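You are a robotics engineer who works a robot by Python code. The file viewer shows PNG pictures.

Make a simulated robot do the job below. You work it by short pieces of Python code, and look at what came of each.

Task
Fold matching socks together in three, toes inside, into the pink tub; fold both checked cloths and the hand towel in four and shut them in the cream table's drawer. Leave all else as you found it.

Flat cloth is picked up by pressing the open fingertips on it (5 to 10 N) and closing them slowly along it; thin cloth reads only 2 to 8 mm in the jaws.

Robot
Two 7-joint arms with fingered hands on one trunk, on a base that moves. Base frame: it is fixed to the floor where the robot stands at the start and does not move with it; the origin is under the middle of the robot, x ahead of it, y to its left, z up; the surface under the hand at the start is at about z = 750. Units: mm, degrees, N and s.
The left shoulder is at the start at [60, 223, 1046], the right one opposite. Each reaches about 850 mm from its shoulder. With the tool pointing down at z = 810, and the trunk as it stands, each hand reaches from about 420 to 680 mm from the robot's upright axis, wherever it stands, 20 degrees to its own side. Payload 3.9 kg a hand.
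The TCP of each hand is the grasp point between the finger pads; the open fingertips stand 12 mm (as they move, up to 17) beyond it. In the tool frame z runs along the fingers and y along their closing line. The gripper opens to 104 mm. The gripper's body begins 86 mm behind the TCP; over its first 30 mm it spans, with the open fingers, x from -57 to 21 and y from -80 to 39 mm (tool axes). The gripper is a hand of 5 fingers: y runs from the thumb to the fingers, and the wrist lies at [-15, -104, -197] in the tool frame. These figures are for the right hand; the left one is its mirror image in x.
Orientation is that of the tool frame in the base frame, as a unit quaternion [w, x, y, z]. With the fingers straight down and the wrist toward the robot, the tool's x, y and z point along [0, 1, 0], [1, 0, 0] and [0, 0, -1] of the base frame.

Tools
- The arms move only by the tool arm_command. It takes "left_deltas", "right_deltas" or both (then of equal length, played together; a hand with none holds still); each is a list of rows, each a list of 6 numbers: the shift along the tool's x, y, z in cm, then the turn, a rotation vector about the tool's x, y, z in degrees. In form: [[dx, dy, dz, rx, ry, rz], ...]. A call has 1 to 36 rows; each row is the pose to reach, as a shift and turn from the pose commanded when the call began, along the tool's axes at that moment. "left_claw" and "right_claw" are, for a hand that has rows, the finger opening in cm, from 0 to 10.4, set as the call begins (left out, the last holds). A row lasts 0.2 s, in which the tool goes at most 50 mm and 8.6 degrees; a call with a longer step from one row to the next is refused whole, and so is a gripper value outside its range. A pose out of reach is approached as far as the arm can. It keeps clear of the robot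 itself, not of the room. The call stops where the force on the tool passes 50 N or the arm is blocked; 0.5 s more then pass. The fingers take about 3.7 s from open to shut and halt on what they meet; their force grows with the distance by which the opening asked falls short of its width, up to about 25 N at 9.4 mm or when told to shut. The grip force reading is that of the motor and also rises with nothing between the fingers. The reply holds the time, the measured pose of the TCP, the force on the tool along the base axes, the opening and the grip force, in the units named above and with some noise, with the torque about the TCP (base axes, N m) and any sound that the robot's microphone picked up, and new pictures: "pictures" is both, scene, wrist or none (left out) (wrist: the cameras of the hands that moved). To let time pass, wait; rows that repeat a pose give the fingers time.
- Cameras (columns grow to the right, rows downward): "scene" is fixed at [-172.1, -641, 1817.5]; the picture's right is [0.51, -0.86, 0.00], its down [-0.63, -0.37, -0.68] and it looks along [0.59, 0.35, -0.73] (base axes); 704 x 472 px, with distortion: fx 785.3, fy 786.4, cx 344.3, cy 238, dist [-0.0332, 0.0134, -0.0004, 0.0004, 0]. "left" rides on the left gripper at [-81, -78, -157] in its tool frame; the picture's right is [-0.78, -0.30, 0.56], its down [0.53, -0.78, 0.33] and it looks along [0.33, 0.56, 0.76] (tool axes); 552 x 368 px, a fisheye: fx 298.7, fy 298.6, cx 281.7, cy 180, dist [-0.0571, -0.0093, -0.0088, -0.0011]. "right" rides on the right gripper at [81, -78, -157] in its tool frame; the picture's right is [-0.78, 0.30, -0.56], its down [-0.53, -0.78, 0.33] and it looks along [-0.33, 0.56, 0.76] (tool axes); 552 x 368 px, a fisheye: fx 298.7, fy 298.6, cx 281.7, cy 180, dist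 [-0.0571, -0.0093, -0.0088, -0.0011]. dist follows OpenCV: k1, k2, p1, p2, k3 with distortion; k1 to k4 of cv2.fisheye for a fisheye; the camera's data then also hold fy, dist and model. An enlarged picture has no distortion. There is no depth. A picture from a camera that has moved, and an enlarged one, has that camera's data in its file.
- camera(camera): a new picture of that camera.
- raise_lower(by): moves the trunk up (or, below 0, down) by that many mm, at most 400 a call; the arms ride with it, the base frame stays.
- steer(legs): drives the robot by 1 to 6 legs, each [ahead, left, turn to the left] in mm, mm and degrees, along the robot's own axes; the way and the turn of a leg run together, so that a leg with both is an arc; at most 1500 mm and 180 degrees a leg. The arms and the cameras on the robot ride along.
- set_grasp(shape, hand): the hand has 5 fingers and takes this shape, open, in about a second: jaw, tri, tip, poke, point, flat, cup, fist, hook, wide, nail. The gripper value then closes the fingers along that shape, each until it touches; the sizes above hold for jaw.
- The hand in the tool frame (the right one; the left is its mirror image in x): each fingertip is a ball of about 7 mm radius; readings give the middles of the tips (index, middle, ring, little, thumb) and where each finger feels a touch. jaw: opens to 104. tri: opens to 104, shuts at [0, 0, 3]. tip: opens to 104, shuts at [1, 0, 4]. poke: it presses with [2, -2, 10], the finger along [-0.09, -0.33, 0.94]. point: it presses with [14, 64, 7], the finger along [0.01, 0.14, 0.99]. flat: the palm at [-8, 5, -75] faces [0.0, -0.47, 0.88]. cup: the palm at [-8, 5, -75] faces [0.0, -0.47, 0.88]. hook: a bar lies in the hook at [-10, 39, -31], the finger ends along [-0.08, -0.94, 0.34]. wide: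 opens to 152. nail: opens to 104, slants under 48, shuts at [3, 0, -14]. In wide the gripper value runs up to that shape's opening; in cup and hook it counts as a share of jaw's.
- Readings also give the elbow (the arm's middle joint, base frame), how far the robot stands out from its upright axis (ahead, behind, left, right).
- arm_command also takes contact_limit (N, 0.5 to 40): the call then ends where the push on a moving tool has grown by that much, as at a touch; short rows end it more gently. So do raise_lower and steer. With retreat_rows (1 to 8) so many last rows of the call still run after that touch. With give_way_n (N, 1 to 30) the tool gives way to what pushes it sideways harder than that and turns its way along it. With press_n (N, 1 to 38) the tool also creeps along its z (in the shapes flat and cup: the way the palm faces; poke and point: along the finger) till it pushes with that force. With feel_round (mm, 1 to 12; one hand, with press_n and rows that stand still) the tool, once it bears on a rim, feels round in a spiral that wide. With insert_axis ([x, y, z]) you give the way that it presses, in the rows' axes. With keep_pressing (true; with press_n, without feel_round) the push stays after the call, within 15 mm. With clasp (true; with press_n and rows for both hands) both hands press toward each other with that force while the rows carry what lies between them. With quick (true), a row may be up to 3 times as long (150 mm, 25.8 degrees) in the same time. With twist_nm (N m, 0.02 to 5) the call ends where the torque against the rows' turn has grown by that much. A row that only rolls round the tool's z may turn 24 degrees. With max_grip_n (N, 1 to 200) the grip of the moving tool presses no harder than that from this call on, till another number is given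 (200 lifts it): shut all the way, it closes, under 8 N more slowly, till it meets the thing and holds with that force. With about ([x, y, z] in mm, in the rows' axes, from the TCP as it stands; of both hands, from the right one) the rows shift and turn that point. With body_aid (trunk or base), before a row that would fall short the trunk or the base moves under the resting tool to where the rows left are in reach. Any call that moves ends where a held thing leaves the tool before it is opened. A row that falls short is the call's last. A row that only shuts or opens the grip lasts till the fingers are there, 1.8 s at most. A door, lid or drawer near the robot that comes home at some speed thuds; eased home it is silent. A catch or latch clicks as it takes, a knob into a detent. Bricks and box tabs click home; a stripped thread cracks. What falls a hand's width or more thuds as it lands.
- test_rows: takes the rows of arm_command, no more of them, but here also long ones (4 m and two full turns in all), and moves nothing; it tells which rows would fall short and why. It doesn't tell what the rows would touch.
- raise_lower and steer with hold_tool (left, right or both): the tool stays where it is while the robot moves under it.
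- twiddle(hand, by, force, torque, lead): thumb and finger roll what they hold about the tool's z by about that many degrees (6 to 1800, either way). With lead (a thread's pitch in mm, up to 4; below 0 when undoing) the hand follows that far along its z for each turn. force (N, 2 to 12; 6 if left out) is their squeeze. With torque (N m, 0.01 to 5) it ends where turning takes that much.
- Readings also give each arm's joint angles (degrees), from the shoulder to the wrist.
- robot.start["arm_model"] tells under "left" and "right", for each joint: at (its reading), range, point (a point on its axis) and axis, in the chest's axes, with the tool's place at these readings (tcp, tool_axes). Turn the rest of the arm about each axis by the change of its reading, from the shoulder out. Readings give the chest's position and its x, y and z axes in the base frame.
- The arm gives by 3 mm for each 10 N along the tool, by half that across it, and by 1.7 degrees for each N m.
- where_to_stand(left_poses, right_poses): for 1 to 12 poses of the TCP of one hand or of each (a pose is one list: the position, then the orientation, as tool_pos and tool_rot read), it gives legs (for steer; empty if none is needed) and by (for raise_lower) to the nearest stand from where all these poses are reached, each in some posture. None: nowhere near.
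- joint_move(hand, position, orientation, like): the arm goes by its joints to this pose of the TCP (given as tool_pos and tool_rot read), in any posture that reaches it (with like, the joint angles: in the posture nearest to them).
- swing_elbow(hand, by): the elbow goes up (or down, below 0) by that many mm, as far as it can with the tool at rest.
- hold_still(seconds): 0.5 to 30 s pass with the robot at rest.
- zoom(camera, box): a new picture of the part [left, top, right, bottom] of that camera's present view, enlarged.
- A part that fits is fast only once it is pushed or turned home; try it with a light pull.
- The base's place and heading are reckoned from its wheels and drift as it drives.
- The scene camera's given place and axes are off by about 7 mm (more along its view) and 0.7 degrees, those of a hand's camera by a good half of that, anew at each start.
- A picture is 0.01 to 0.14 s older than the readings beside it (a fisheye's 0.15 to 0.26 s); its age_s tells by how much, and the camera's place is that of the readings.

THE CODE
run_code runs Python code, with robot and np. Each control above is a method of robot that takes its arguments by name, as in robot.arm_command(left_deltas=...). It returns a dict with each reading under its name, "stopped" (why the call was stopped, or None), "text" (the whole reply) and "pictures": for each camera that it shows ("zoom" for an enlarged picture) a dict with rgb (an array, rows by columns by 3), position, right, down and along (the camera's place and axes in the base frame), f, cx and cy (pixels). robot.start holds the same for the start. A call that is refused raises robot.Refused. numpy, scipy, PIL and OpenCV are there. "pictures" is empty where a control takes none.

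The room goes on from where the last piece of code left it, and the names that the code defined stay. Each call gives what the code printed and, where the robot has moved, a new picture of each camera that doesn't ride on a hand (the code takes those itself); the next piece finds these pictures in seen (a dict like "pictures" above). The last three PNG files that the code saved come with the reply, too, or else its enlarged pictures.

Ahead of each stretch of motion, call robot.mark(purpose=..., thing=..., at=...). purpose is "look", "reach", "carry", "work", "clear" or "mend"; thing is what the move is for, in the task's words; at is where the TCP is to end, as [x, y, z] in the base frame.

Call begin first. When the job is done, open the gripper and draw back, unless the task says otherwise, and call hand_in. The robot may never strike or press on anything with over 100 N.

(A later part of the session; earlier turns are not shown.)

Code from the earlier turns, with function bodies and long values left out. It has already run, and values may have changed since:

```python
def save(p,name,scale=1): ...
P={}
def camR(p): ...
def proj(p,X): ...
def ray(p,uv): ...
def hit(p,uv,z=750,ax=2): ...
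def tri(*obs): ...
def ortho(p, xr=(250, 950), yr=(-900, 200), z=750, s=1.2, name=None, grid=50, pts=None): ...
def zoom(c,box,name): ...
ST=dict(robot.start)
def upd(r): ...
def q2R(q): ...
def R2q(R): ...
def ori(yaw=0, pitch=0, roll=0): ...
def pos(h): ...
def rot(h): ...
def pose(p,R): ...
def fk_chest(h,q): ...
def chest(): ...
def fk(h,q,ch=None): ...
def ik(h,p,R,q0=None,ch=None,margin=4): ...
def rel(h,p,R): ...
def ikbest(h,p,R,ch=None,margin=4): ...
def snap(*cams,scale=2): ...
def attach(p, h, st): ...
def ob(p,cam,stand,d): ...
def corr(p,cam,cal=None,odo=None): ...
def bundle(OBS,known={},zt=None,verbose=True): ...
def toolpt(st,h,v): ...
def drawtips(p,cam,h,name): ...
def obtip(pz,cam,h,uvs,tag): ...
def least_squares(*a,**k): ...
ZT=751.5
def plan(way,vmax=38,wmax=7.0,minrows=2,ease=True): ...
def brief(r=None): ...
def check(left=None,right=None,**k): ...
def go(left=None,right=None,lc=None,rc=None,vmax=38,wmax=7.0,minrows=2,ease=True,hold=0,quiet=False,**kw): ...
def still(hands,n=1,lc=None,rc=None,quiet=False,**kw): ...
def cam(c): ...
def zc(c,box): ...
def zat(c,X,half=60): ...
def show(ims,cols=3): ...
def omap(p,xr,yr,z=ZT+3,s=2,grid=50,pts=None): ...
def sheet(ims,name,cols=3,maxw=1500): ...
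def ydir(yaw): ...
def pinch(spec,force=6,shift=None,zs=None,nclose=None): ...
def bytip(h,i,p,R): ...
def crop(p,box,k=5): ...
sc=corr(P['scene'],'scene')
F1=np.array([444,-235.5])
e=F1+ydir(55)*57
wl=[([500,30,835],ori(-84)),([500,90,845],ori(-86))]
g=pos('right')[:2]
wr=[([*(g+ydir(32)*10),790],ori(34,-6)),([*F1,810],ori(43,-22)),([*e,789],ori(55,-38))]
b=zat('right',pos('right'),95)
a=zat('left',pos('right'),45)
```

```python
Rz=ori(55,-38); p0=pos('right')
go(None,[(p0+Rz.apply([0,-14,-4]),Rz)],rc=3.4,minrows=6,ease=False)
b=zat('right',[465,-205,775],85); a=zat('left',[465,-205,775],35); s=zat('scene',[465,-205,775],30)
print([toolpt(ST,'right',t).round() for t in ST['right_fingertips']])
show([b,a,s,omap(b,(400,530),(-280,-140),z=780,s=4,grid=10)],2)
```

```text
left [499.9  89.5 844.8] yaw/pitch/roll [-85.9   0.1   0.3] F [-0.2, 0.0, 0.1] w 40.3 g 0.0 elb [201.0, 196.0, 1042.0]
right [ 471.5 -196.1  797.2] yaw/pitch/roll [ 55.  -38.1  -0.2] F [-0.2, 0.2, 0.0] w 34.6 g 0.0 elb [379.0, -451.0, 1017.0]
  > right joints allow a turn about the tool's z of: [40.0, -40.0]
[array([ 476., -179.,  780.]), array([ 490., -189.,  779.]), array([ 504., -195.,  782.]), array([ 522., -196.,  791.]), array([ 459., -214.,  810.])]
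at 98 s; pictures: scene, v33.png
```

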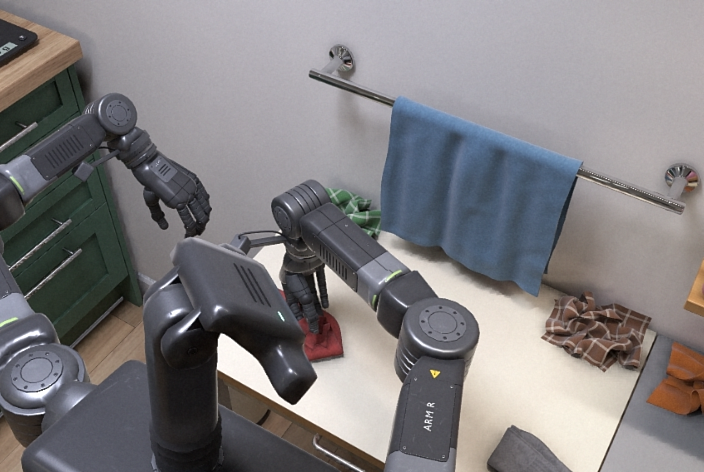

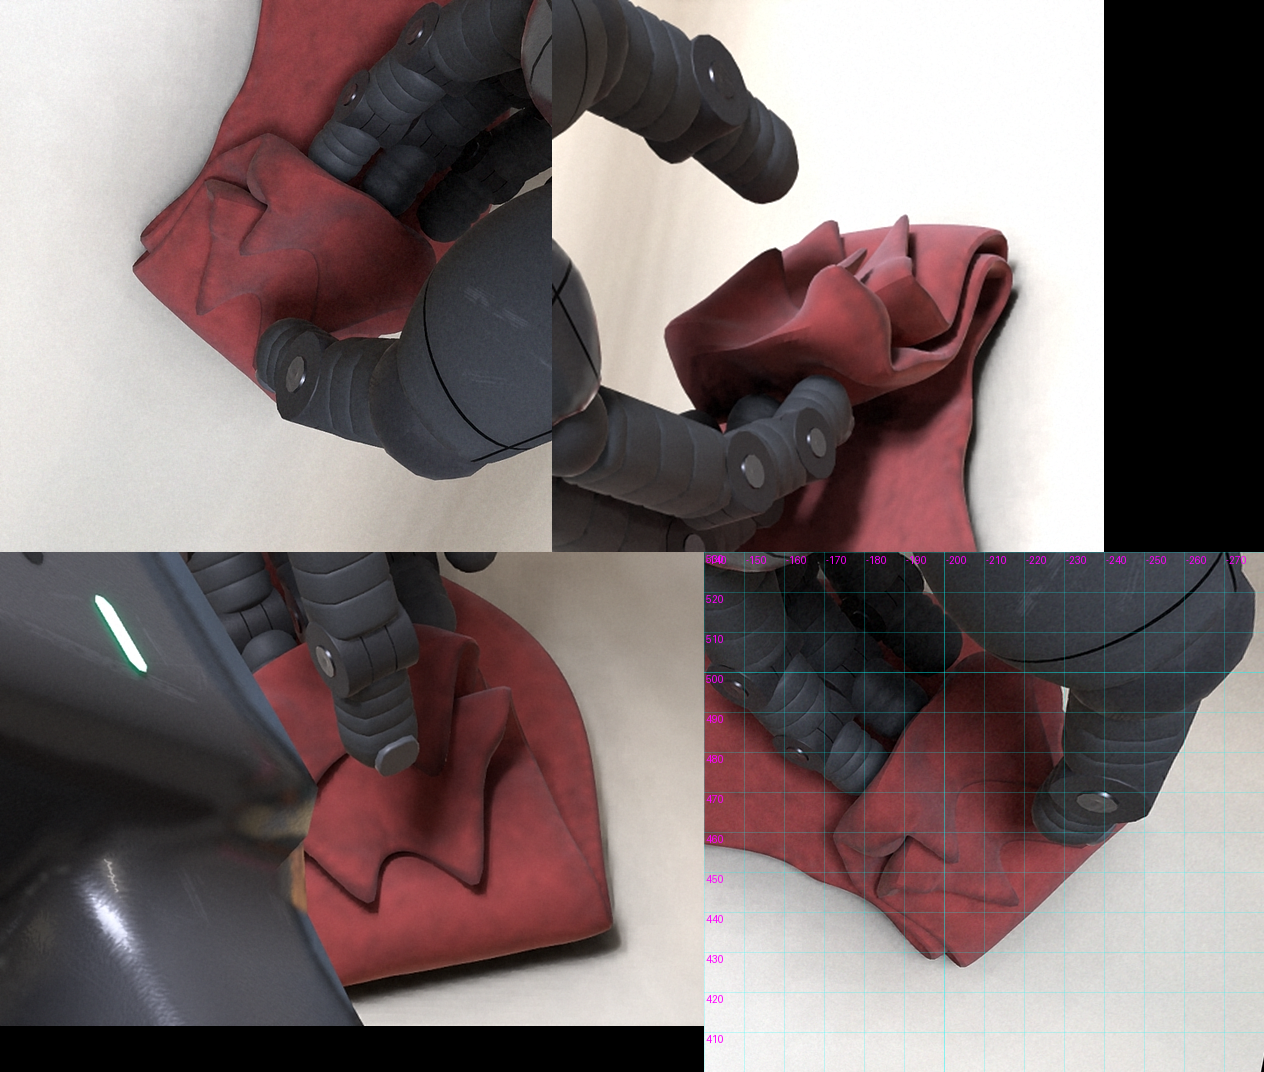

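```python
print('horns',tri((b,(197,311)),(a,(354,215)),(s,(372,350))),tri((a,(281,221)),(s,(478,332))))
Rb=ori(55,14)
w1=[bytip('right',4,[448,-231,803],ori(55,-8)),bytip('right',4,[445,-234,780],Rb)]
w2=[bytip('right',4,[461,-212,780],Rb),bytip('right',4,[475,-192,789],Rb),bytip('right',4,[490,-171,785],Rb),bytip('right',4,[503,-153,777],Rb),bytip('right',4,[507,-148,820],ori(55,8))]
if check(None,w1+w2,vmax=14):
    robot.mark(purpose="work",thing="red socks, toe third",at=list(w2[3][0]))
    go(None,w1,vmax=20,quiet=True); go(None,w2,vmax=12)
    b=zat('right',[480,-190,765],100); a=zat('left',[480,-190,765],45); s=zat('scene',[480,-190,765],40)
    show([b,a,s,omap(b,(400,560),(-280,-100),z=765,s=3,grid=10)],2)
```

```text
horns (array([ 443.6, -221.4,  771.7]), [0.8, 0.9, 1.2]) (array([ 459. , -237.8,  772. ]), [0.6, 0.6])
20 rows: every row is in reach
left [499.8  89.7 844.6] yaw/pitch/roll [-85.9   0.1   0.3] F [-0.3, 0.1, 0.0] w 40.3 g 0.1 elb [201.0, 196.0, 1042.0]
right [ 520.8 -127.7  826.8] yaw/pitch/roll [55.3  8.2  0.2] F [-0.4, 0.0, -0.1] w 34.2 g 0.1 elb [391.0, -542.0, 987.0]
  > right joints allow a turn about the tool's z of: [90.0, -80.0]
at 104 s; pictures: scene, v34.png
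```

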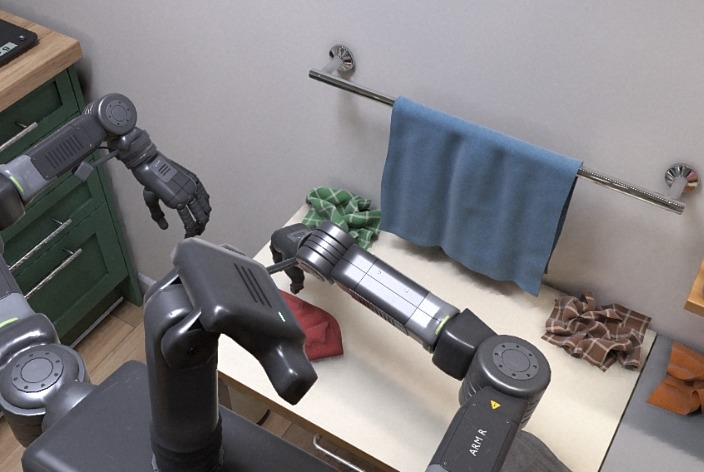

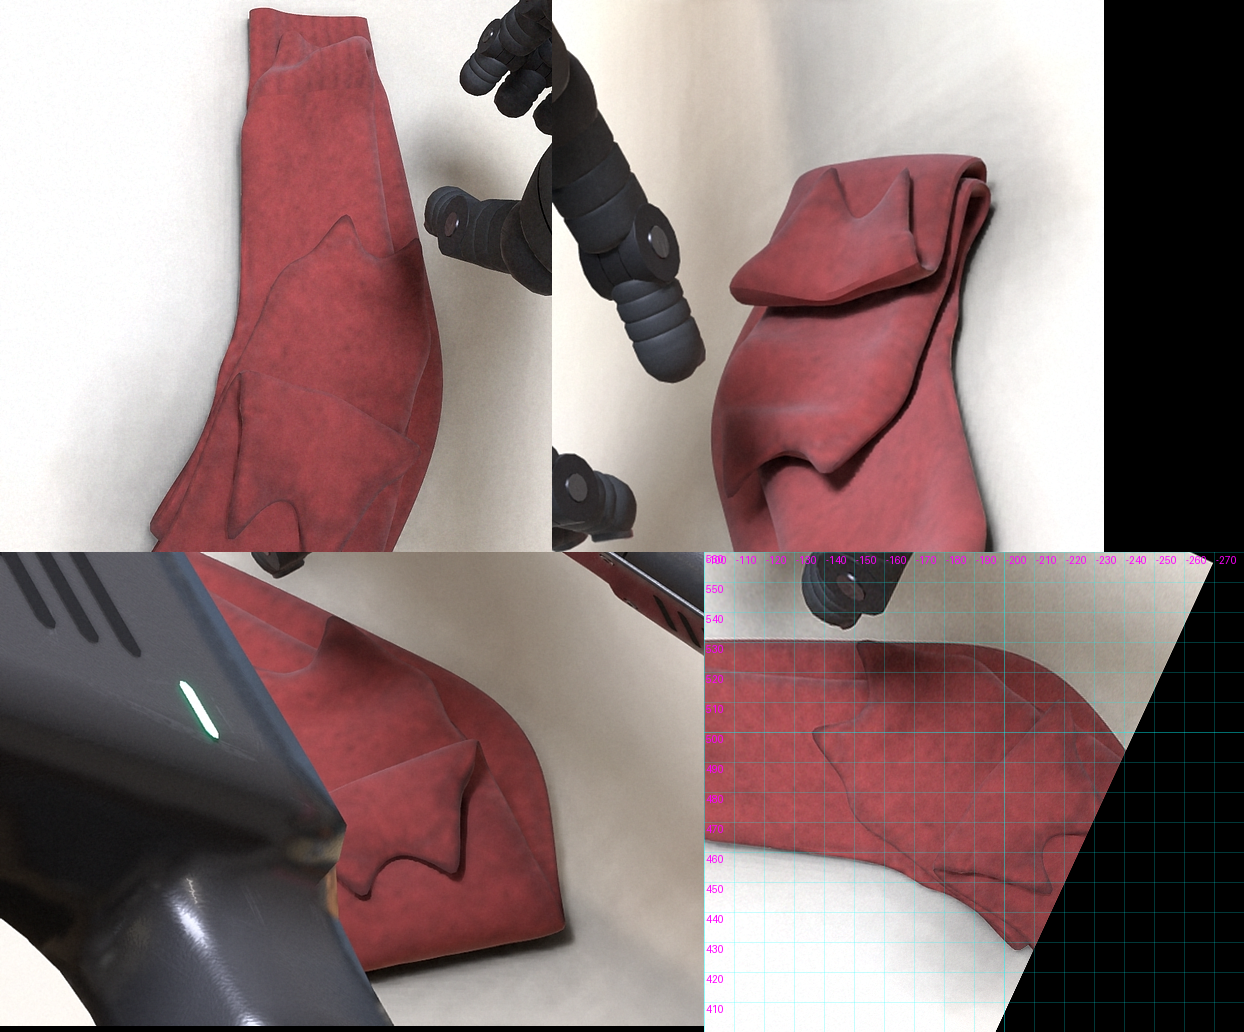

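```python
w1=[bytip('right',4,[465,-208,805],ori(55,12)),bytip('right',4,[447,-233,790],Rb),bytip('right',4,[447,-233,773],Rb)]
w2=[bytip('right',4,[463,-210,773],Rb),bytip('right',4,[477,-190,776],Rb),bytip('right',4,[491,-170,778],Rb),bytip('right',4,[504,-152,774],Rb),bytip('right',4,[507,-148,820],ori(55,8))]
robot.mark(purpose="mend",thing="red socks, hemmed toe",at=list(w2[3][0]))
go(None,w1,vmax=22,quiet=True); go(None,w2,vmax=12)
b=zat('right',[480,-180,765],110); a=zat('left',[480,-190,765],45); s=zat('scene',[480,-190,765],40)
show([b,a,s,omap(cam('right'),(400,560),(-280,-20),z=762,s=2.6,grid=10)],2)
```

```text
left [499.8  89.7 844.6] yaw/pitch/roll [-85.9   0.1   0.3] F [-0.2, -0.2, 0.2] w 40.3 g 0.1 elb [201.0, 196.0, 1042.0]
right [ 520.8 -127.7  825.2] yaw/pitch/roll [54.8  7.7  0.5] F [-0.4, -0.2, -0.1] w 34.6 g 0.1 elb [391.0, -541.0, 988.0]
  > right joints allow a turn about the tool's z of: [80.0, -80.0]
at 109 s; pictures: scene, v35.png
```

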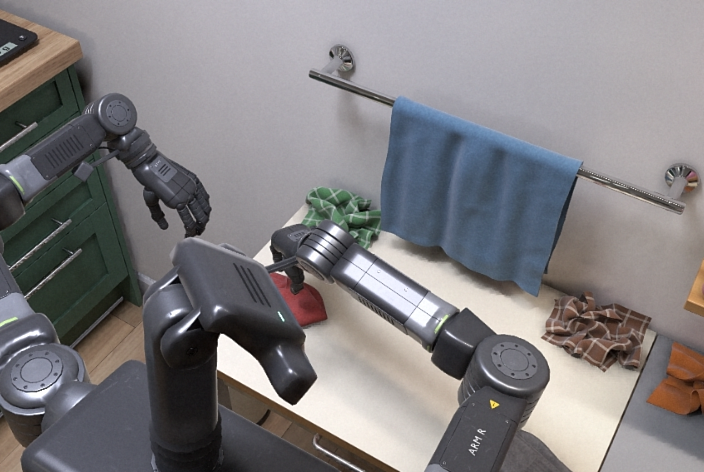

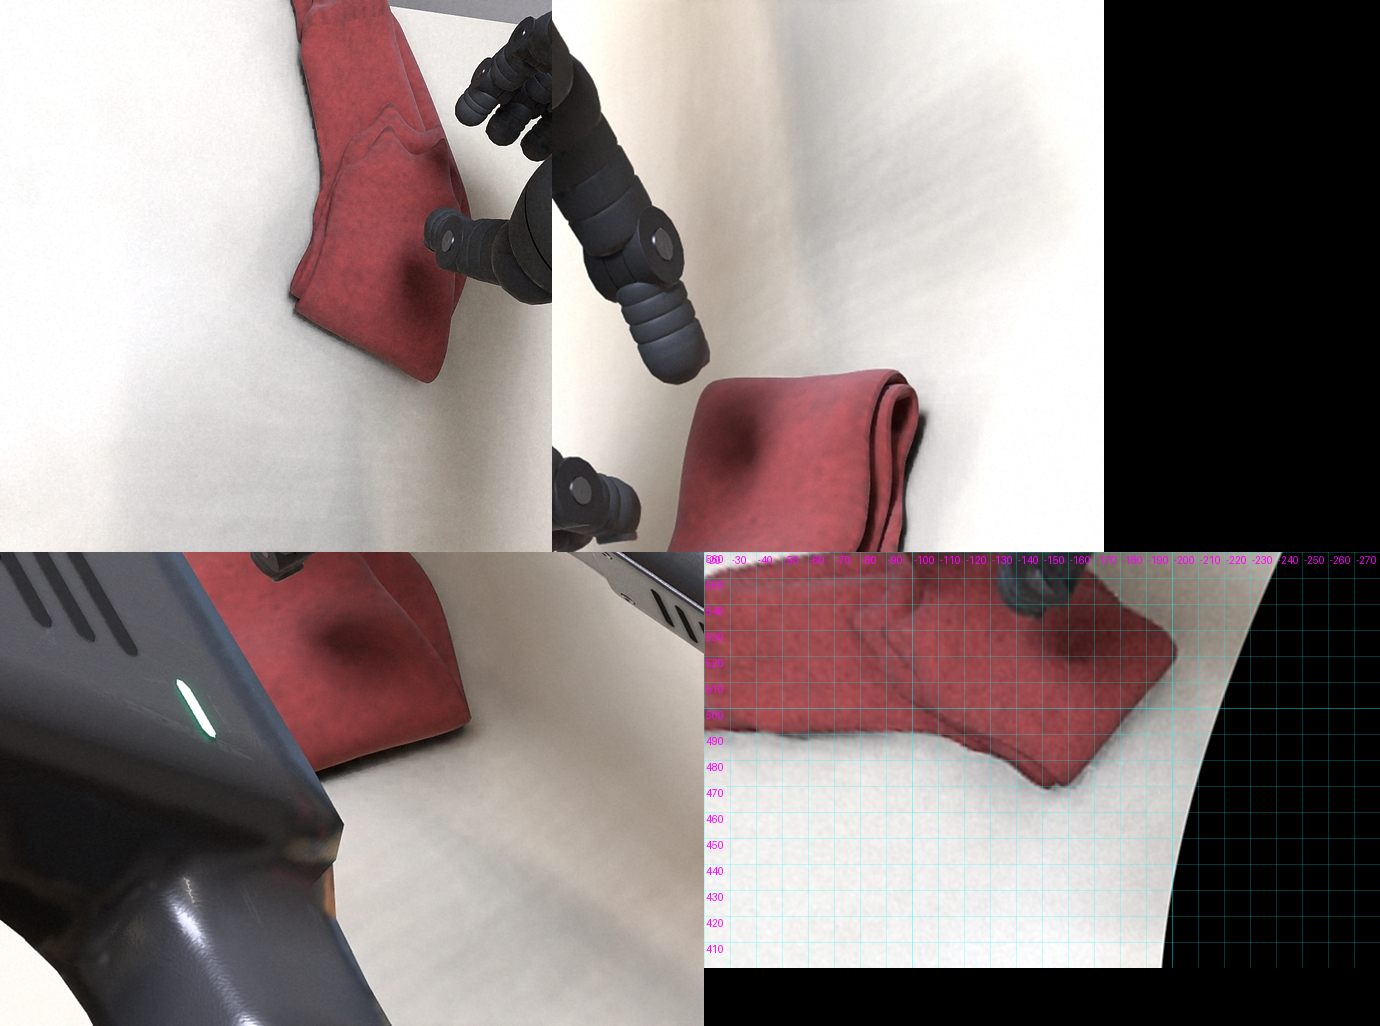

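```python
a=cam('left'); b=cam('right')
az=zat('left',[525,-10,755],70); bz=zat('right',[525,-10,755],50)
show([az,bz,omap(a,(440,600),(-220,60),z=755,s=2.4,grid=10),omap(b,(440,600),(-220,60),z=755,s=2.4,grid=10)],2)
```

```text
at 109 s; pictures: v36.png
```

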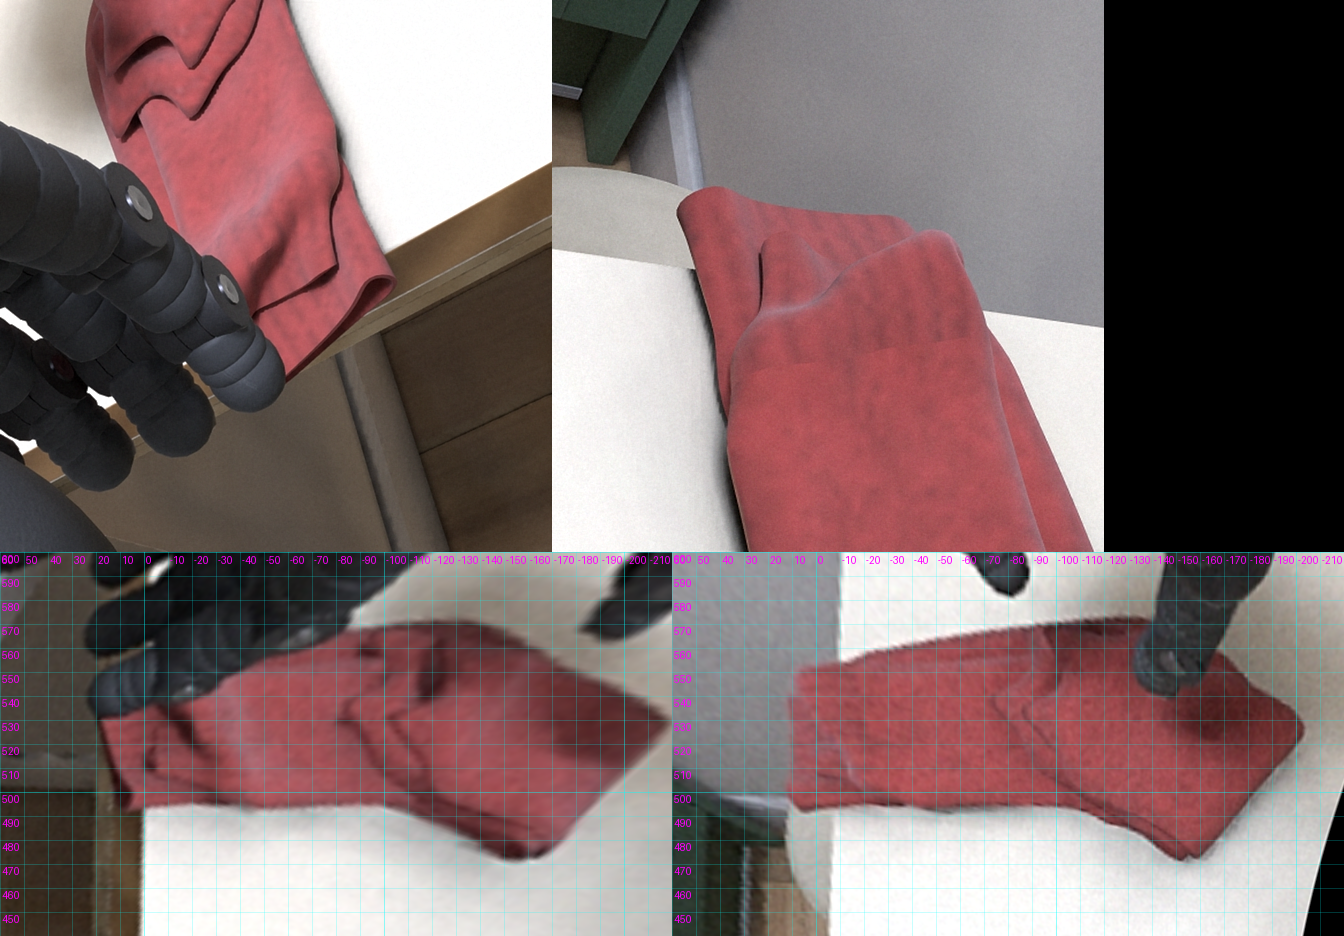

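```python
def tipc(h,w): return np.array([0,w/2+7,4.])   # middle of the index/middle tips at opening w
def byfing(h,w,p,R): return (np.array(p,float)-R.apply(tipc(h,w)),R)
Re=ori(-88,40)
wl=[([515,40,830],ori(-87,22)),byfing('left',60,[526,-26,790],Re)]
wr=[([500,-230,860],ori(58,4)),([470,-340,860],ori(60,0))]
if check(wl,wr,vmax=28):
    robot.mark(purpose="reach",thing="cuffs of the red socks",at=list(wl[-1][0]))
    go(wl,wr,lc=6.0,vmax=28)
    tl=[toolpt(ST,'left',t) for t in ST['left_fingertips']]; print(np.round(tl))
    az=zat('left',[525,-10,755],90); bz=zat('right',[525,-10,765],35)
    show([az,bz,omap(az,(460,600),(-120,60),z=753,s=3.4,grid=10,pts=tl),zat('scene',[525,0,760],40)],2)
```

```text
11 rows: every row is in reach
left [523.9   5.  769.1] yaw/pitch/roll [-87.8  39.8  -0.4] F [-0.7, -1.5, 0.8] w 58.9 g 0.0 elb [244.0, 149.0, 934.0]
right [ 470.6 -340.3  860.1] yaw/pitch/roll [60.   0.5 -0.4] F [-0.3, 0.3, 0.1] w 34.6 g 0.1 elb [343.0, -729.0, 1020.0]
  > left joints allow a turn about the tool's z of: [30.0, -80.0]
  > right joints allow a turn about the tool's z of: [150.0, -180.0]
[[519. -26. 789.]
 [536. -26. 789.]
 [552. -22. 792.]
 [567. -17. 803.]
 [522.  32. 742.]]
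at 112 s; pictures: scene, v37.png
```

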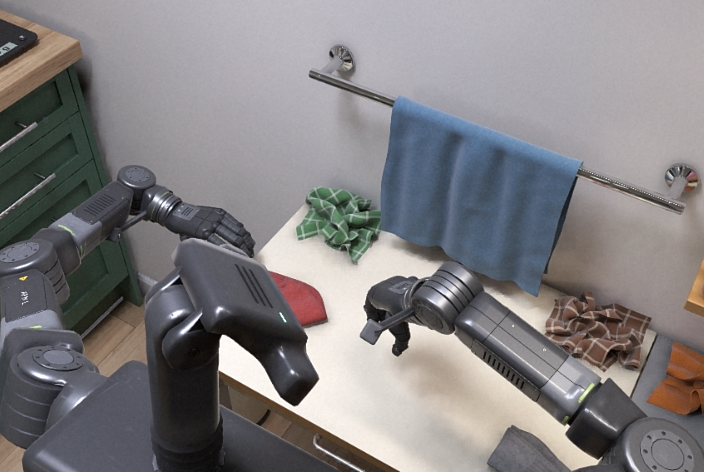

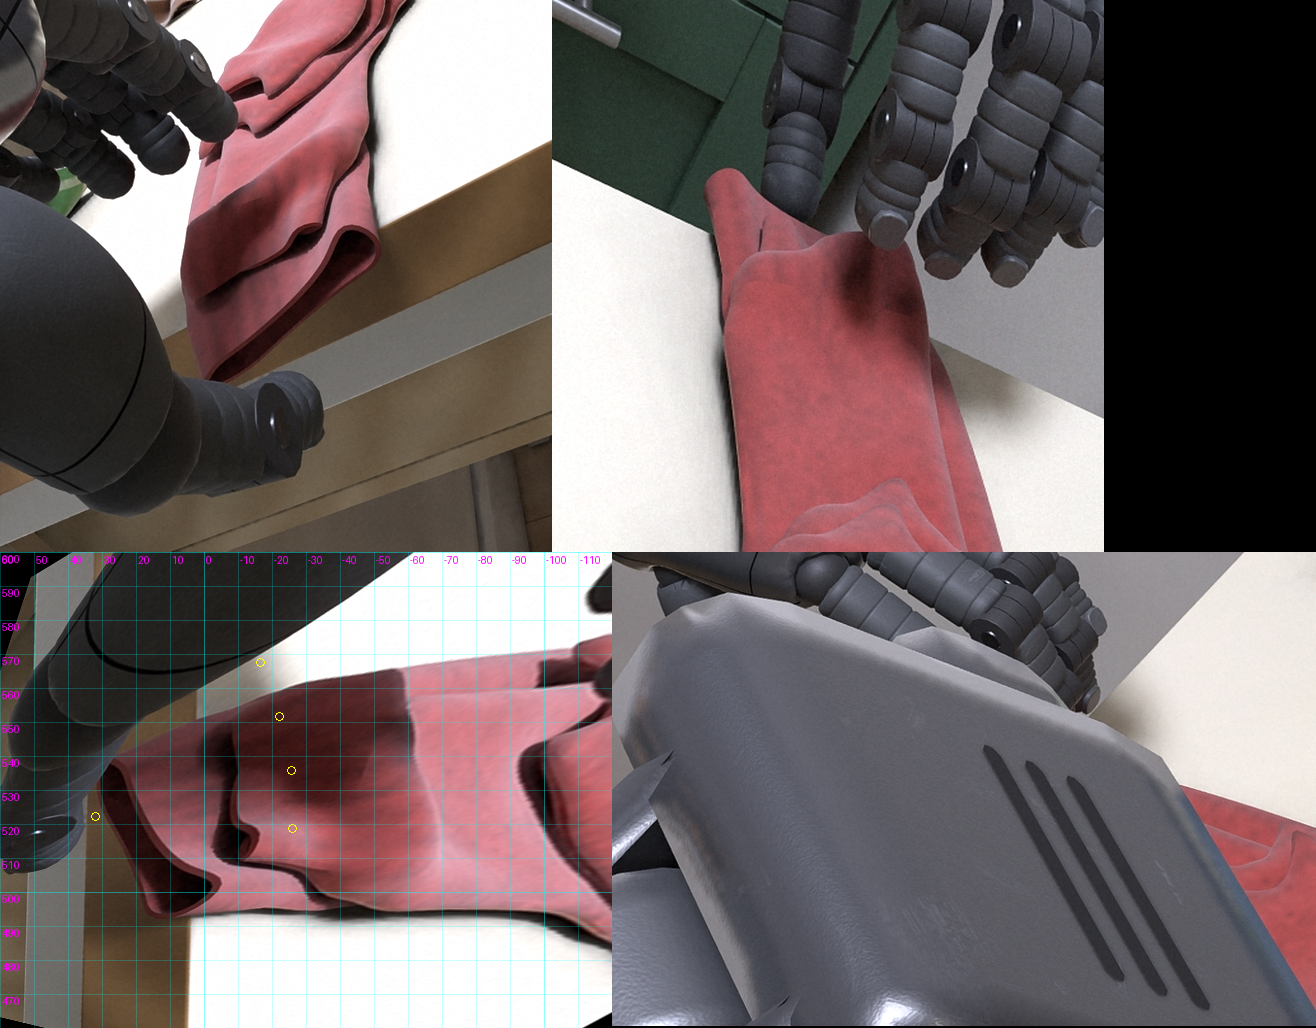

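```python
go([byfing('left',60,[526,-34,775],Re),byfing('left',60,[526,-34,760.5],Re)],None,vmax=9)
go([byfing('left',60,[526,0,760.5],Re)],None,vmax=8)
az=zat('left',[525,0,755],90); bz=zat('right',[525,0,765],35)
show([az,bz])
```

```text
left [525.7  -3.4 740.1] yaw/pitch/roll [-88.4  40.1   0.3] F [-0.7, -0.9, 2.3] w 59.2 g 0.0 elb [249.0, 133.0, 909.0]
right [ 470.8 -340.1  860.2] yaw/pitch/roll [60.   0.5 -0.4] F [-0.2, 0.1, -0.1] w 34.6 g 0.0 elb [343.0, -728.0, 1020.0]
  > left joints allow a turn about the tool's z of: [30.0, -80.0]
left [524.4  31.5 739.6] yaw/pitch/roll [-88.4  40.    0.3] F [-0.7, -1.5, 0.9] w 59.8 g 0.1 elb [264.0, 125.0, 914.0]
right [ 470.8 -340.   860.3] yaw/pitch/roll [60.   0.5 -0.4] F [-0.1, 0.1, -0.2] w 34.6 g 0.1 elb [343.0, -728.0, 1020.0]
  > left joints allow a turn about the tool's z of: [10.0, -90.0]
at 115 s; pictures: scene, v38.png
```

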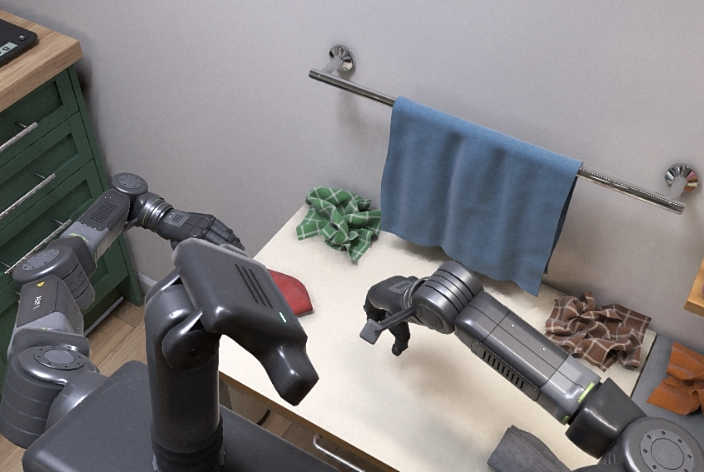

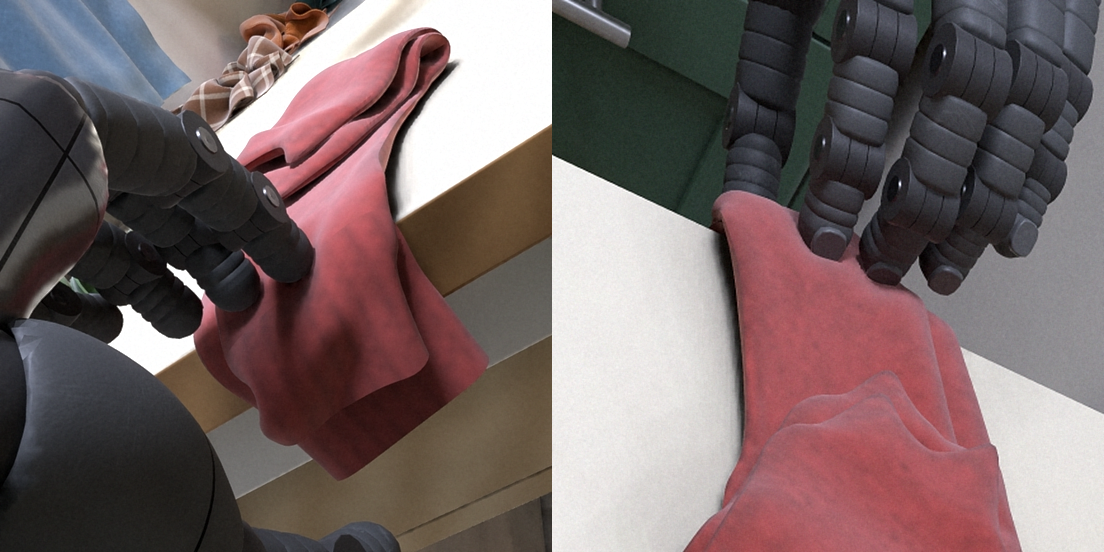

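```python
l0=corr(P['left'],'left')
print('bin tab',tri((sc,(352/2,718/2)),(l0,(676/2,628/2))))
print('cuff end inner corner',hit(az,(488,366),494,ax=0).round(),'outer',hit(az,(342,479),546,ax=0).round(),'table edge',hit(az,(470,172),ZT).round())
print([toolpt(ST,'left',t).round() for t in ST['left_fingertips']])
fp=[526,1,761]
for pit in (55,60,65):
    check([byfing('left',60,fp,ori(-88,pit))])
    print(pit,(np.array(fp)+ori(-88,pit).apply([0,-74,-2])).round())
```

```text
bin tab (array([506.7, 191.7, 367.6]), [0.1, 0.1])
cuff end inner corner [494.  12. 711.] outer [546.  10. 701.] table edge [471.   4. 752.]
[array([519.,   2., 760.]), array([536.,   1., 760.]), array([552.,   4., 763.]), array([568.,  10., 774.]), array([523.,  58., 712.])]
5 rows: left hand would fall short: row 4, 5 (row 4: joint 6 at its end (1 is at the shoulder); short by 3.0 mm and 5.0 degrees; the last pose is in reach with the trunk moved by -100.0 mm; with body_aid the robot looks for a place from which the rows are in reach)
55 [524.  45. 702.]
5 rows: left hand would fall short: row 3, 4, 5 (row 3: joint 6 at its end (1 is at the shoulder); short by 3.0 mm and 5.0 degrees; the last pose is in reach with the trunk moved by -100.0 mm; with body_aid the robot looks for a place from which the rows are in reach)
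60 [525.  40. 698.]
6 rows: left hand would fall short: row 3, 4, 5, 6 (row 3: joint 6 at its end (1 is at the shoulder); short by 3.0 mm and 4.0 degrees; the last pose is in reach with the trunk moved by -100.0 mm; with body_aid the robot looks for a place from which the rows are in reach)
65 [525.  34. 695.]
at 115 s; pictures: scene
```

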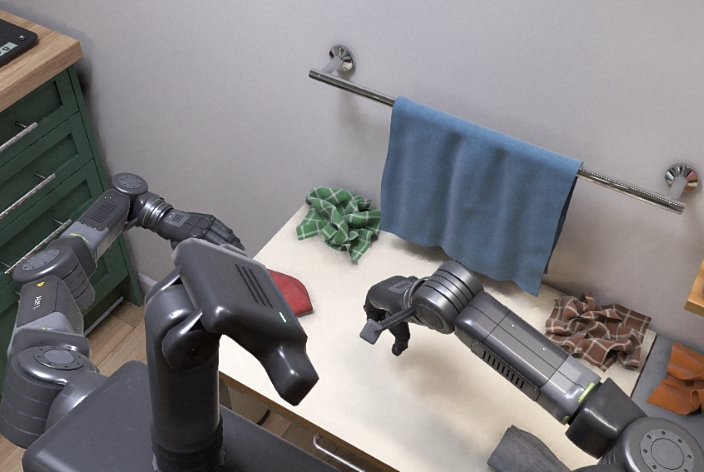

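```python
R1=ori(-88,44)
go([byfing('left',60,[526,0,759.5],Re),byfing('left',60,[526,-23,760],R1)],None,vmax=7)
az=zat('left',[525,0,755],90); bz=zat('right',[525,0,765],35)
print([toolpt(ST,'left',t).round() for t in ST['left_fingertips']])
show([az,bz])
```

```text
left [525.1   6.1 737.4] yaw/pitch/roll [-87.6  43.8  -0.1] F [-0.4, -0.9, 2.3] w 59.5 g 0.0 elb [257.0, 123.0, 902.0]
right [ 470.7 -340.1  860.3] yaw/pitch/roll [60.   0.5 -0.4] F [-0.2, 0.1, -0.1] w 34.6 g 0.1 elb [343.0, -728.0, 1020.0]
  > left joints allow a turn about the tool's z of: [10.0, -90.0]
[array([521., -24., 761.]), array([537., -23., 760.]), array([553., -19., 763.]), array([569., -13., 773.]), array([524.,  31., 708.])]
at 117 s; pictures: scene, v39.png
```

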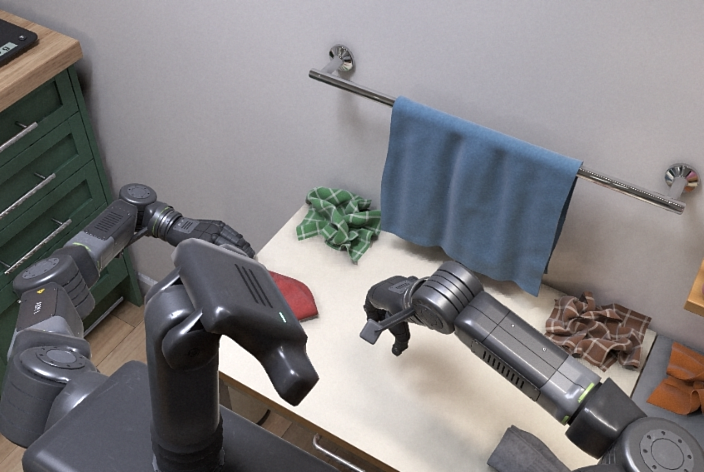

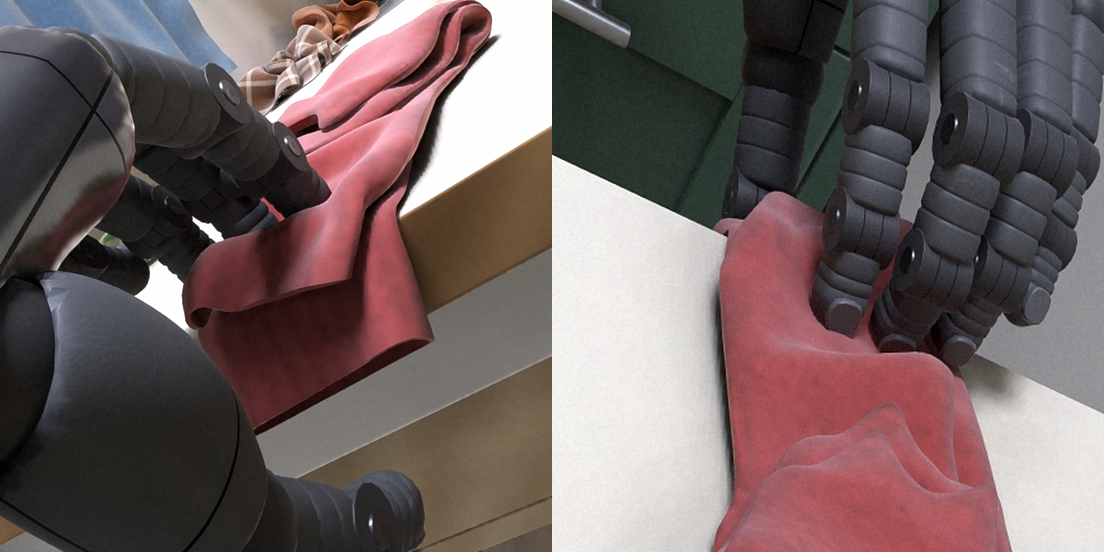

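```python
for x in (490,494,498): print(x,'lower end',hit(az,(432,340),x,ax=0).round(),'at edge',hit(az,(398,222),x,ax=0).round())
print('upper end',hit(az,(350,278),505,ax=0).round(),'edge',hit(az,(470,172),ZT).round(),'edge bottom',hit(az,(480,285),2,ax=1).round())
b=cam('right')
show([omap(b,(440,600),(-220,60),z=755,s=3,grid=10),zat('scene',[510,-90,760],40)])
```

```text
490 lower end [490.  42. 741.] at edge [490.  20. 755.]
494 lower end [494.  33. 736.] at edge [494.   9. 752.]
498 lower end [498.  23. 732.] at edge [498.  -3. 749.]
upper end [505.  21. 751.] edge [477.   4. 752.] edge bottom [490.   2. 728.]
at 117 s; pictures: v40.png
```

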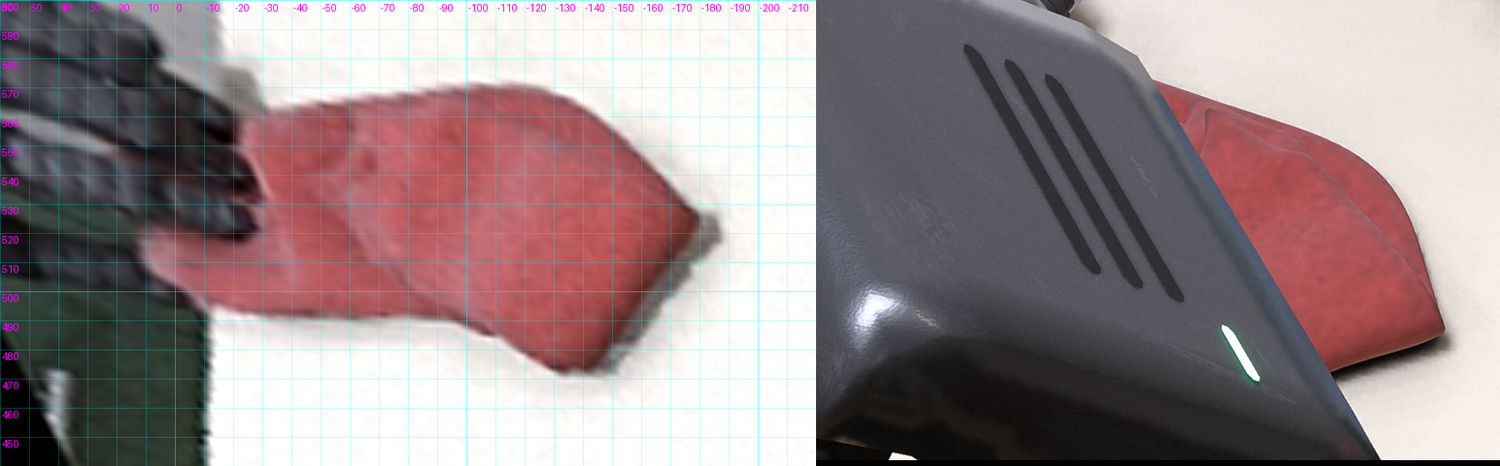

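```python
fp=[526,-23,760.5]
go([byfing('left',40,fp,ori(-88,44))],None,lc=4.0,minrows=4,ease=False,quiet=True)
print(toolpt(ST,'left',ST['left_fingertips'][4]).round(),ST['left_wrist_force'])
go([byfing('left',33,fp,ori(-88,30)),byfing('left',24,fp,ori(-88,8))],None,lc=2.4,wmax=7,ease=False,quiet=True)
print(toolpt(ST,'left',ST['left_fingertips'][4]).round(),ST['left_wrist_force'])
az=zat('left',pos('left'),80); bz=zat('right',[525,0,765],35)
show([az,bz])
```

```text
[525.  14. 727.] [-0.3, -1.3, 2.6]
[524.  17. 756.] [0.1, -0.3, 2.9]
at 120 s; pictures: scene, v41.png
```

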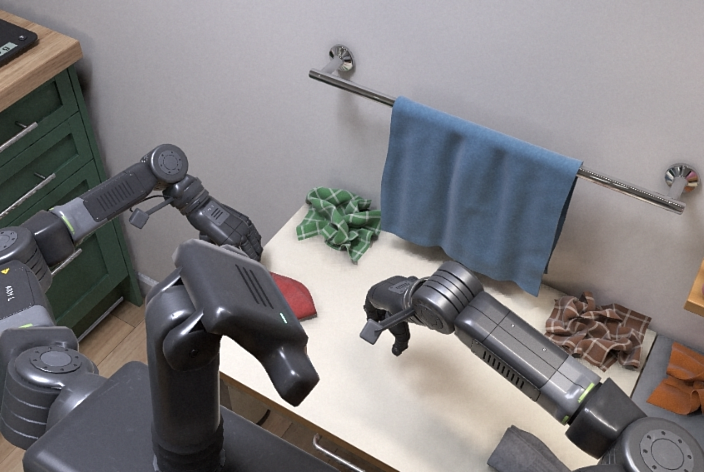

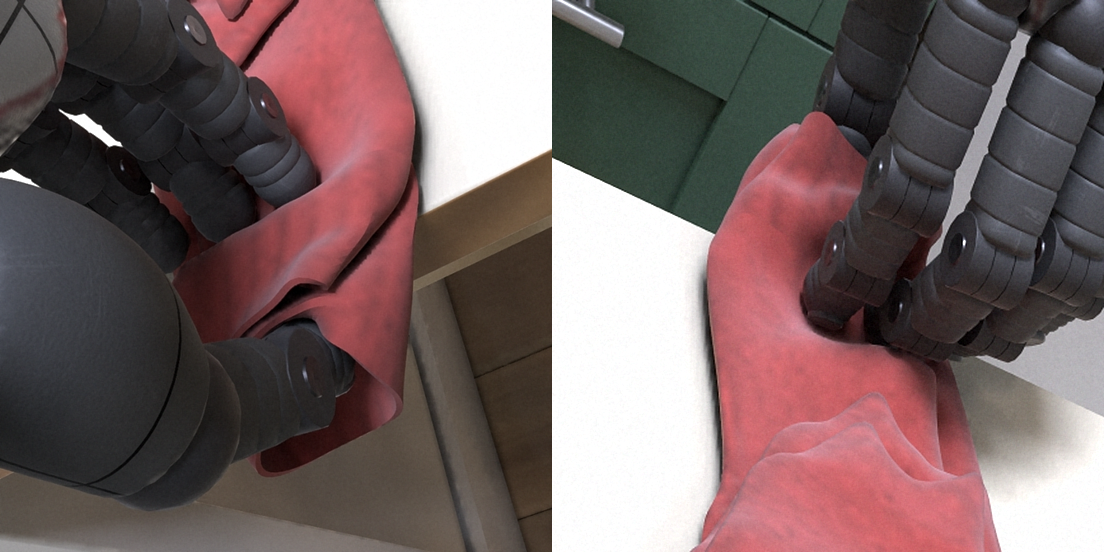

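```python
go([byfing('left',14,[526,-23,762],ori(-88,-4)),byfing('left',2,[526,-23,763],ori(-88,-6))],None,lc=0,minrows=5,ease=False,hold=2)
print(ST['left_fingertips'])
az=zat('left',pos('left'),90); bz=zat('right',[525,-20,765],35); b=cam('right')
show([az,bz,omap(b,(440,600),(-220,60),z=760,s=3,grid=10)],2)
```

```text
left [526.1 -16.4 767.3] yaw/pitch/roll [-87.7  -5.8   0.1] F [-0.1, 0.5, 0.8] w 0.0 g 25.4 elb [248.0, 162.0, 975.0]
right [ 470.7 -340.   860.4] yaw/pitch/roll [60.   0.5 -0.4] F [-0.2, 0.0, -0.1] w 34.6 g 0.1 elb [343.0, -728.0, 1020.0]
  > left_mean force: [-0.03, 0.49, 1.13]
  > right_mean force: [-0.12, 0.07, -0.06]
  > left joints allow a turn about the tool's z of: [120.0, -210.0]
[[-6.0, 5.4, 5.3], [13.7, 5.3, 5.3], [28.2, 0.2, 0.9], [42.0, 1.2, -12.2], [1.0, -8.7, 5.4]]
at 122 s; pictures: scene, v42.png
```

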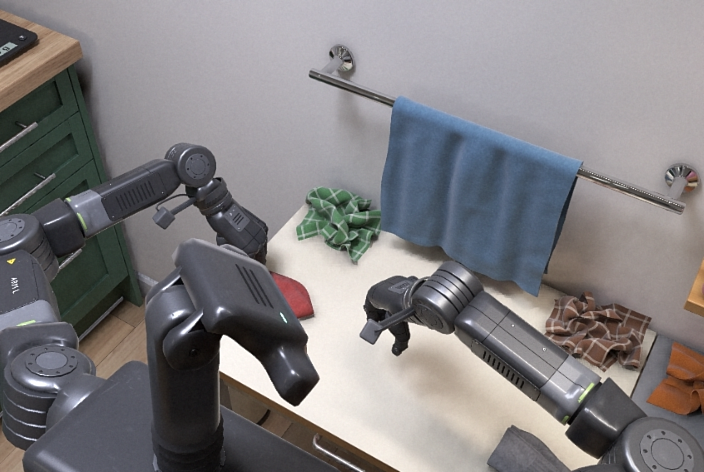

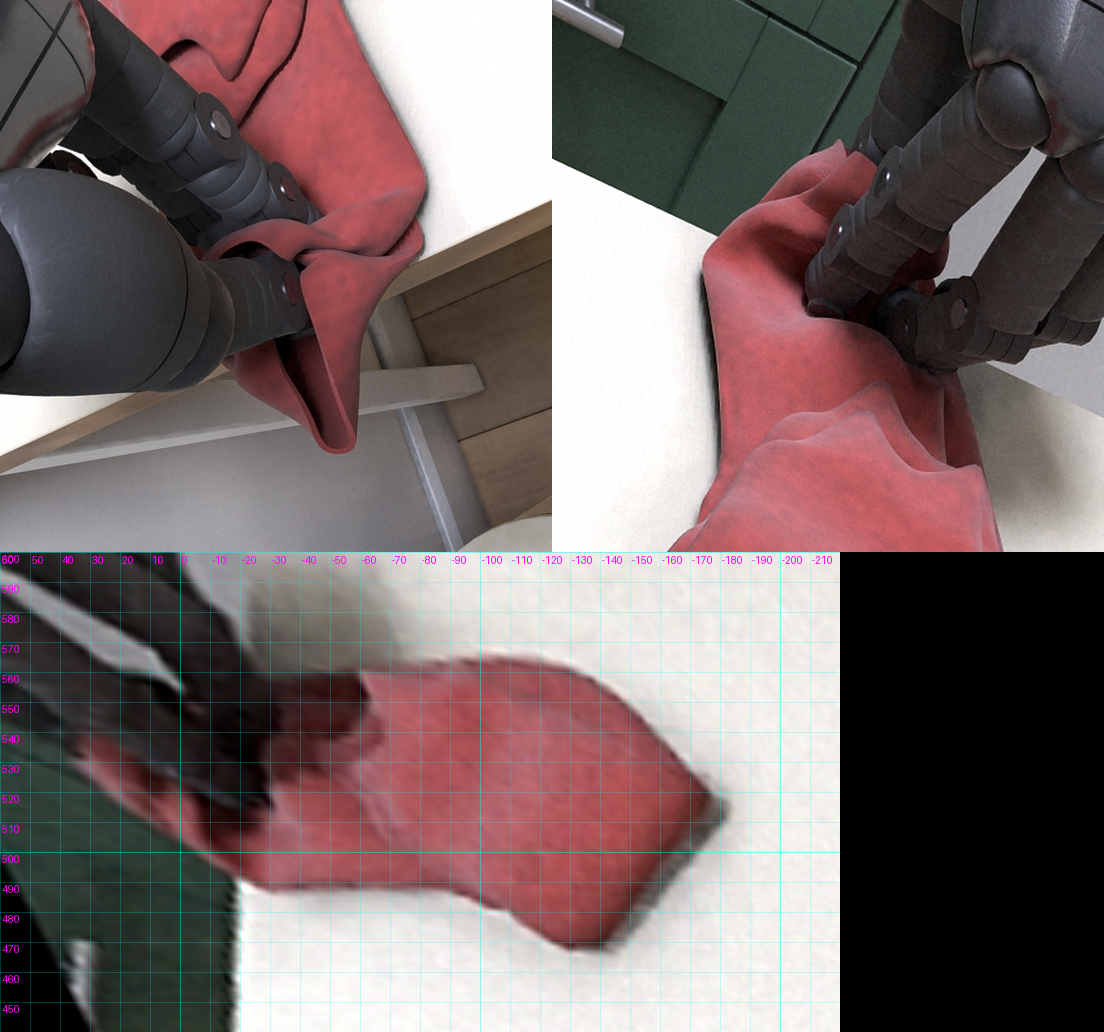

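```python
wl=[([525,-26,790],ori(-91,-14)),([522,-58,812],ori(-98,-30)),([510,-102,793],ori(-107,-48))]
if check(wl,vmax=14,wmax=5):
    robot.mark(purpose="work",thing="red socks, cuff third",at=[510,-102,793])
    go(wl,None,vmax=14,wmax=5)
    az=zat('left',pos('left'),100); bz=zat('right',[510,-100,775],45)
    show([az,bz,omap(az,(440,600),(-190,-20),z=765,s=3,grid=10),zat('scene',[510,-90,770],35)],2)
```

```text
12 rows: every row is in reach
left [ 509.4 -102.8  792.8] yaw/pitch/roll [-107.7  -47.9   -0.7] F [-0.4, 1.6, 0.5] w 0.0 g 24.5 elb [340.0, 76.0, 1000.0]
right [ 470.8 -340.7  860.3] yaw/pitch/roll [60.   0.5 -0.4] F [-0.2, 0.3, 0.0] w 34.6 g 0.0 elb [343.0, -728.0, 1020.0]
  > left joints allow a turn about the tool's z of: [90.0, -100.0]
at 125 s; pictures: scene, v43.png
```

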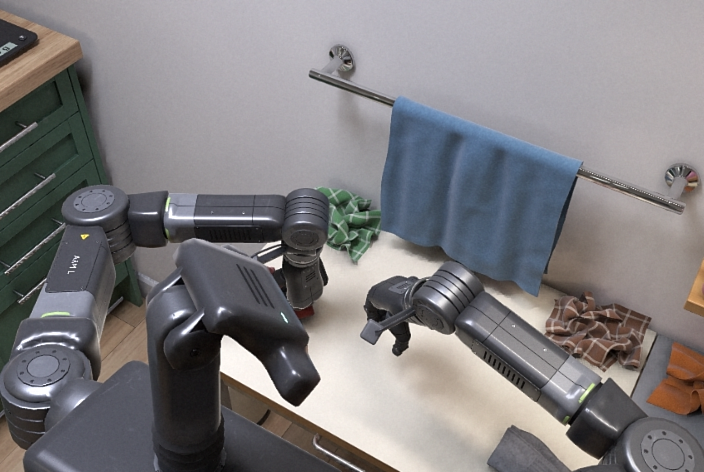

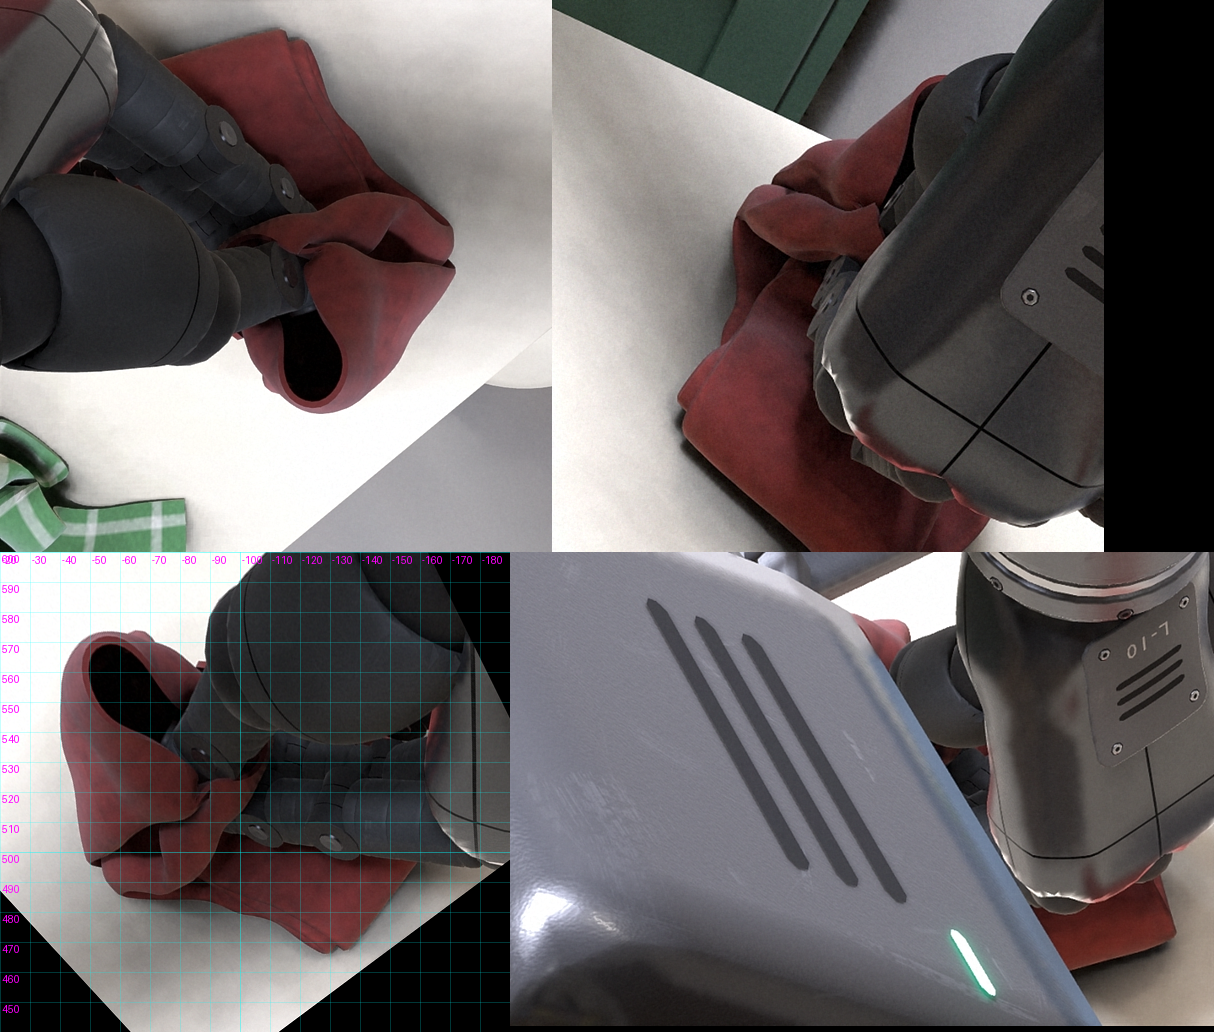

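```python
Rz=ori(-107,-52)
robot.mark(purpose="clear",thing="red socks, cuff third",at=[487,-172,830])
go([([508,-106,795],ori(-107,-50))],None,lc=1.0,minrows=2,ease=False,quiet=True)
go([([500,-132,794],Rz),([492,-160,794],Rz),([487,-175,830],ori(-105,-45))],None,vmax=10)
az=zat('left',[510,-100,775],100); bz=zat('right',[510,-100,775],45)
show([az,bz,omap(az,(440,600),(-190,-20),z=765,s=3,grid=10),zat('scene',[510,-90,770],35)],2)
```

```text
left [ 487.6 -174.9  829.1] yaw/pitch/roll [-104.9  -45.2   -0.2] F [0.1, 1.6, 0.5] w 7.7 g 0.0 elb [366.0, 36.0, 1022.0]
right [ 470.9 -341.   860.2] yaw/pitch/roll [60.   0.5 -0.4] F [-0.4, 0.3, -0.1] w 34.6 g 0.1 elb [343.0, -728.0, 1020.0]
  > left joints allow a turn about the tool's z of: [60.0, -160.0]
at 130 s; pictures: scene, v44.png
```

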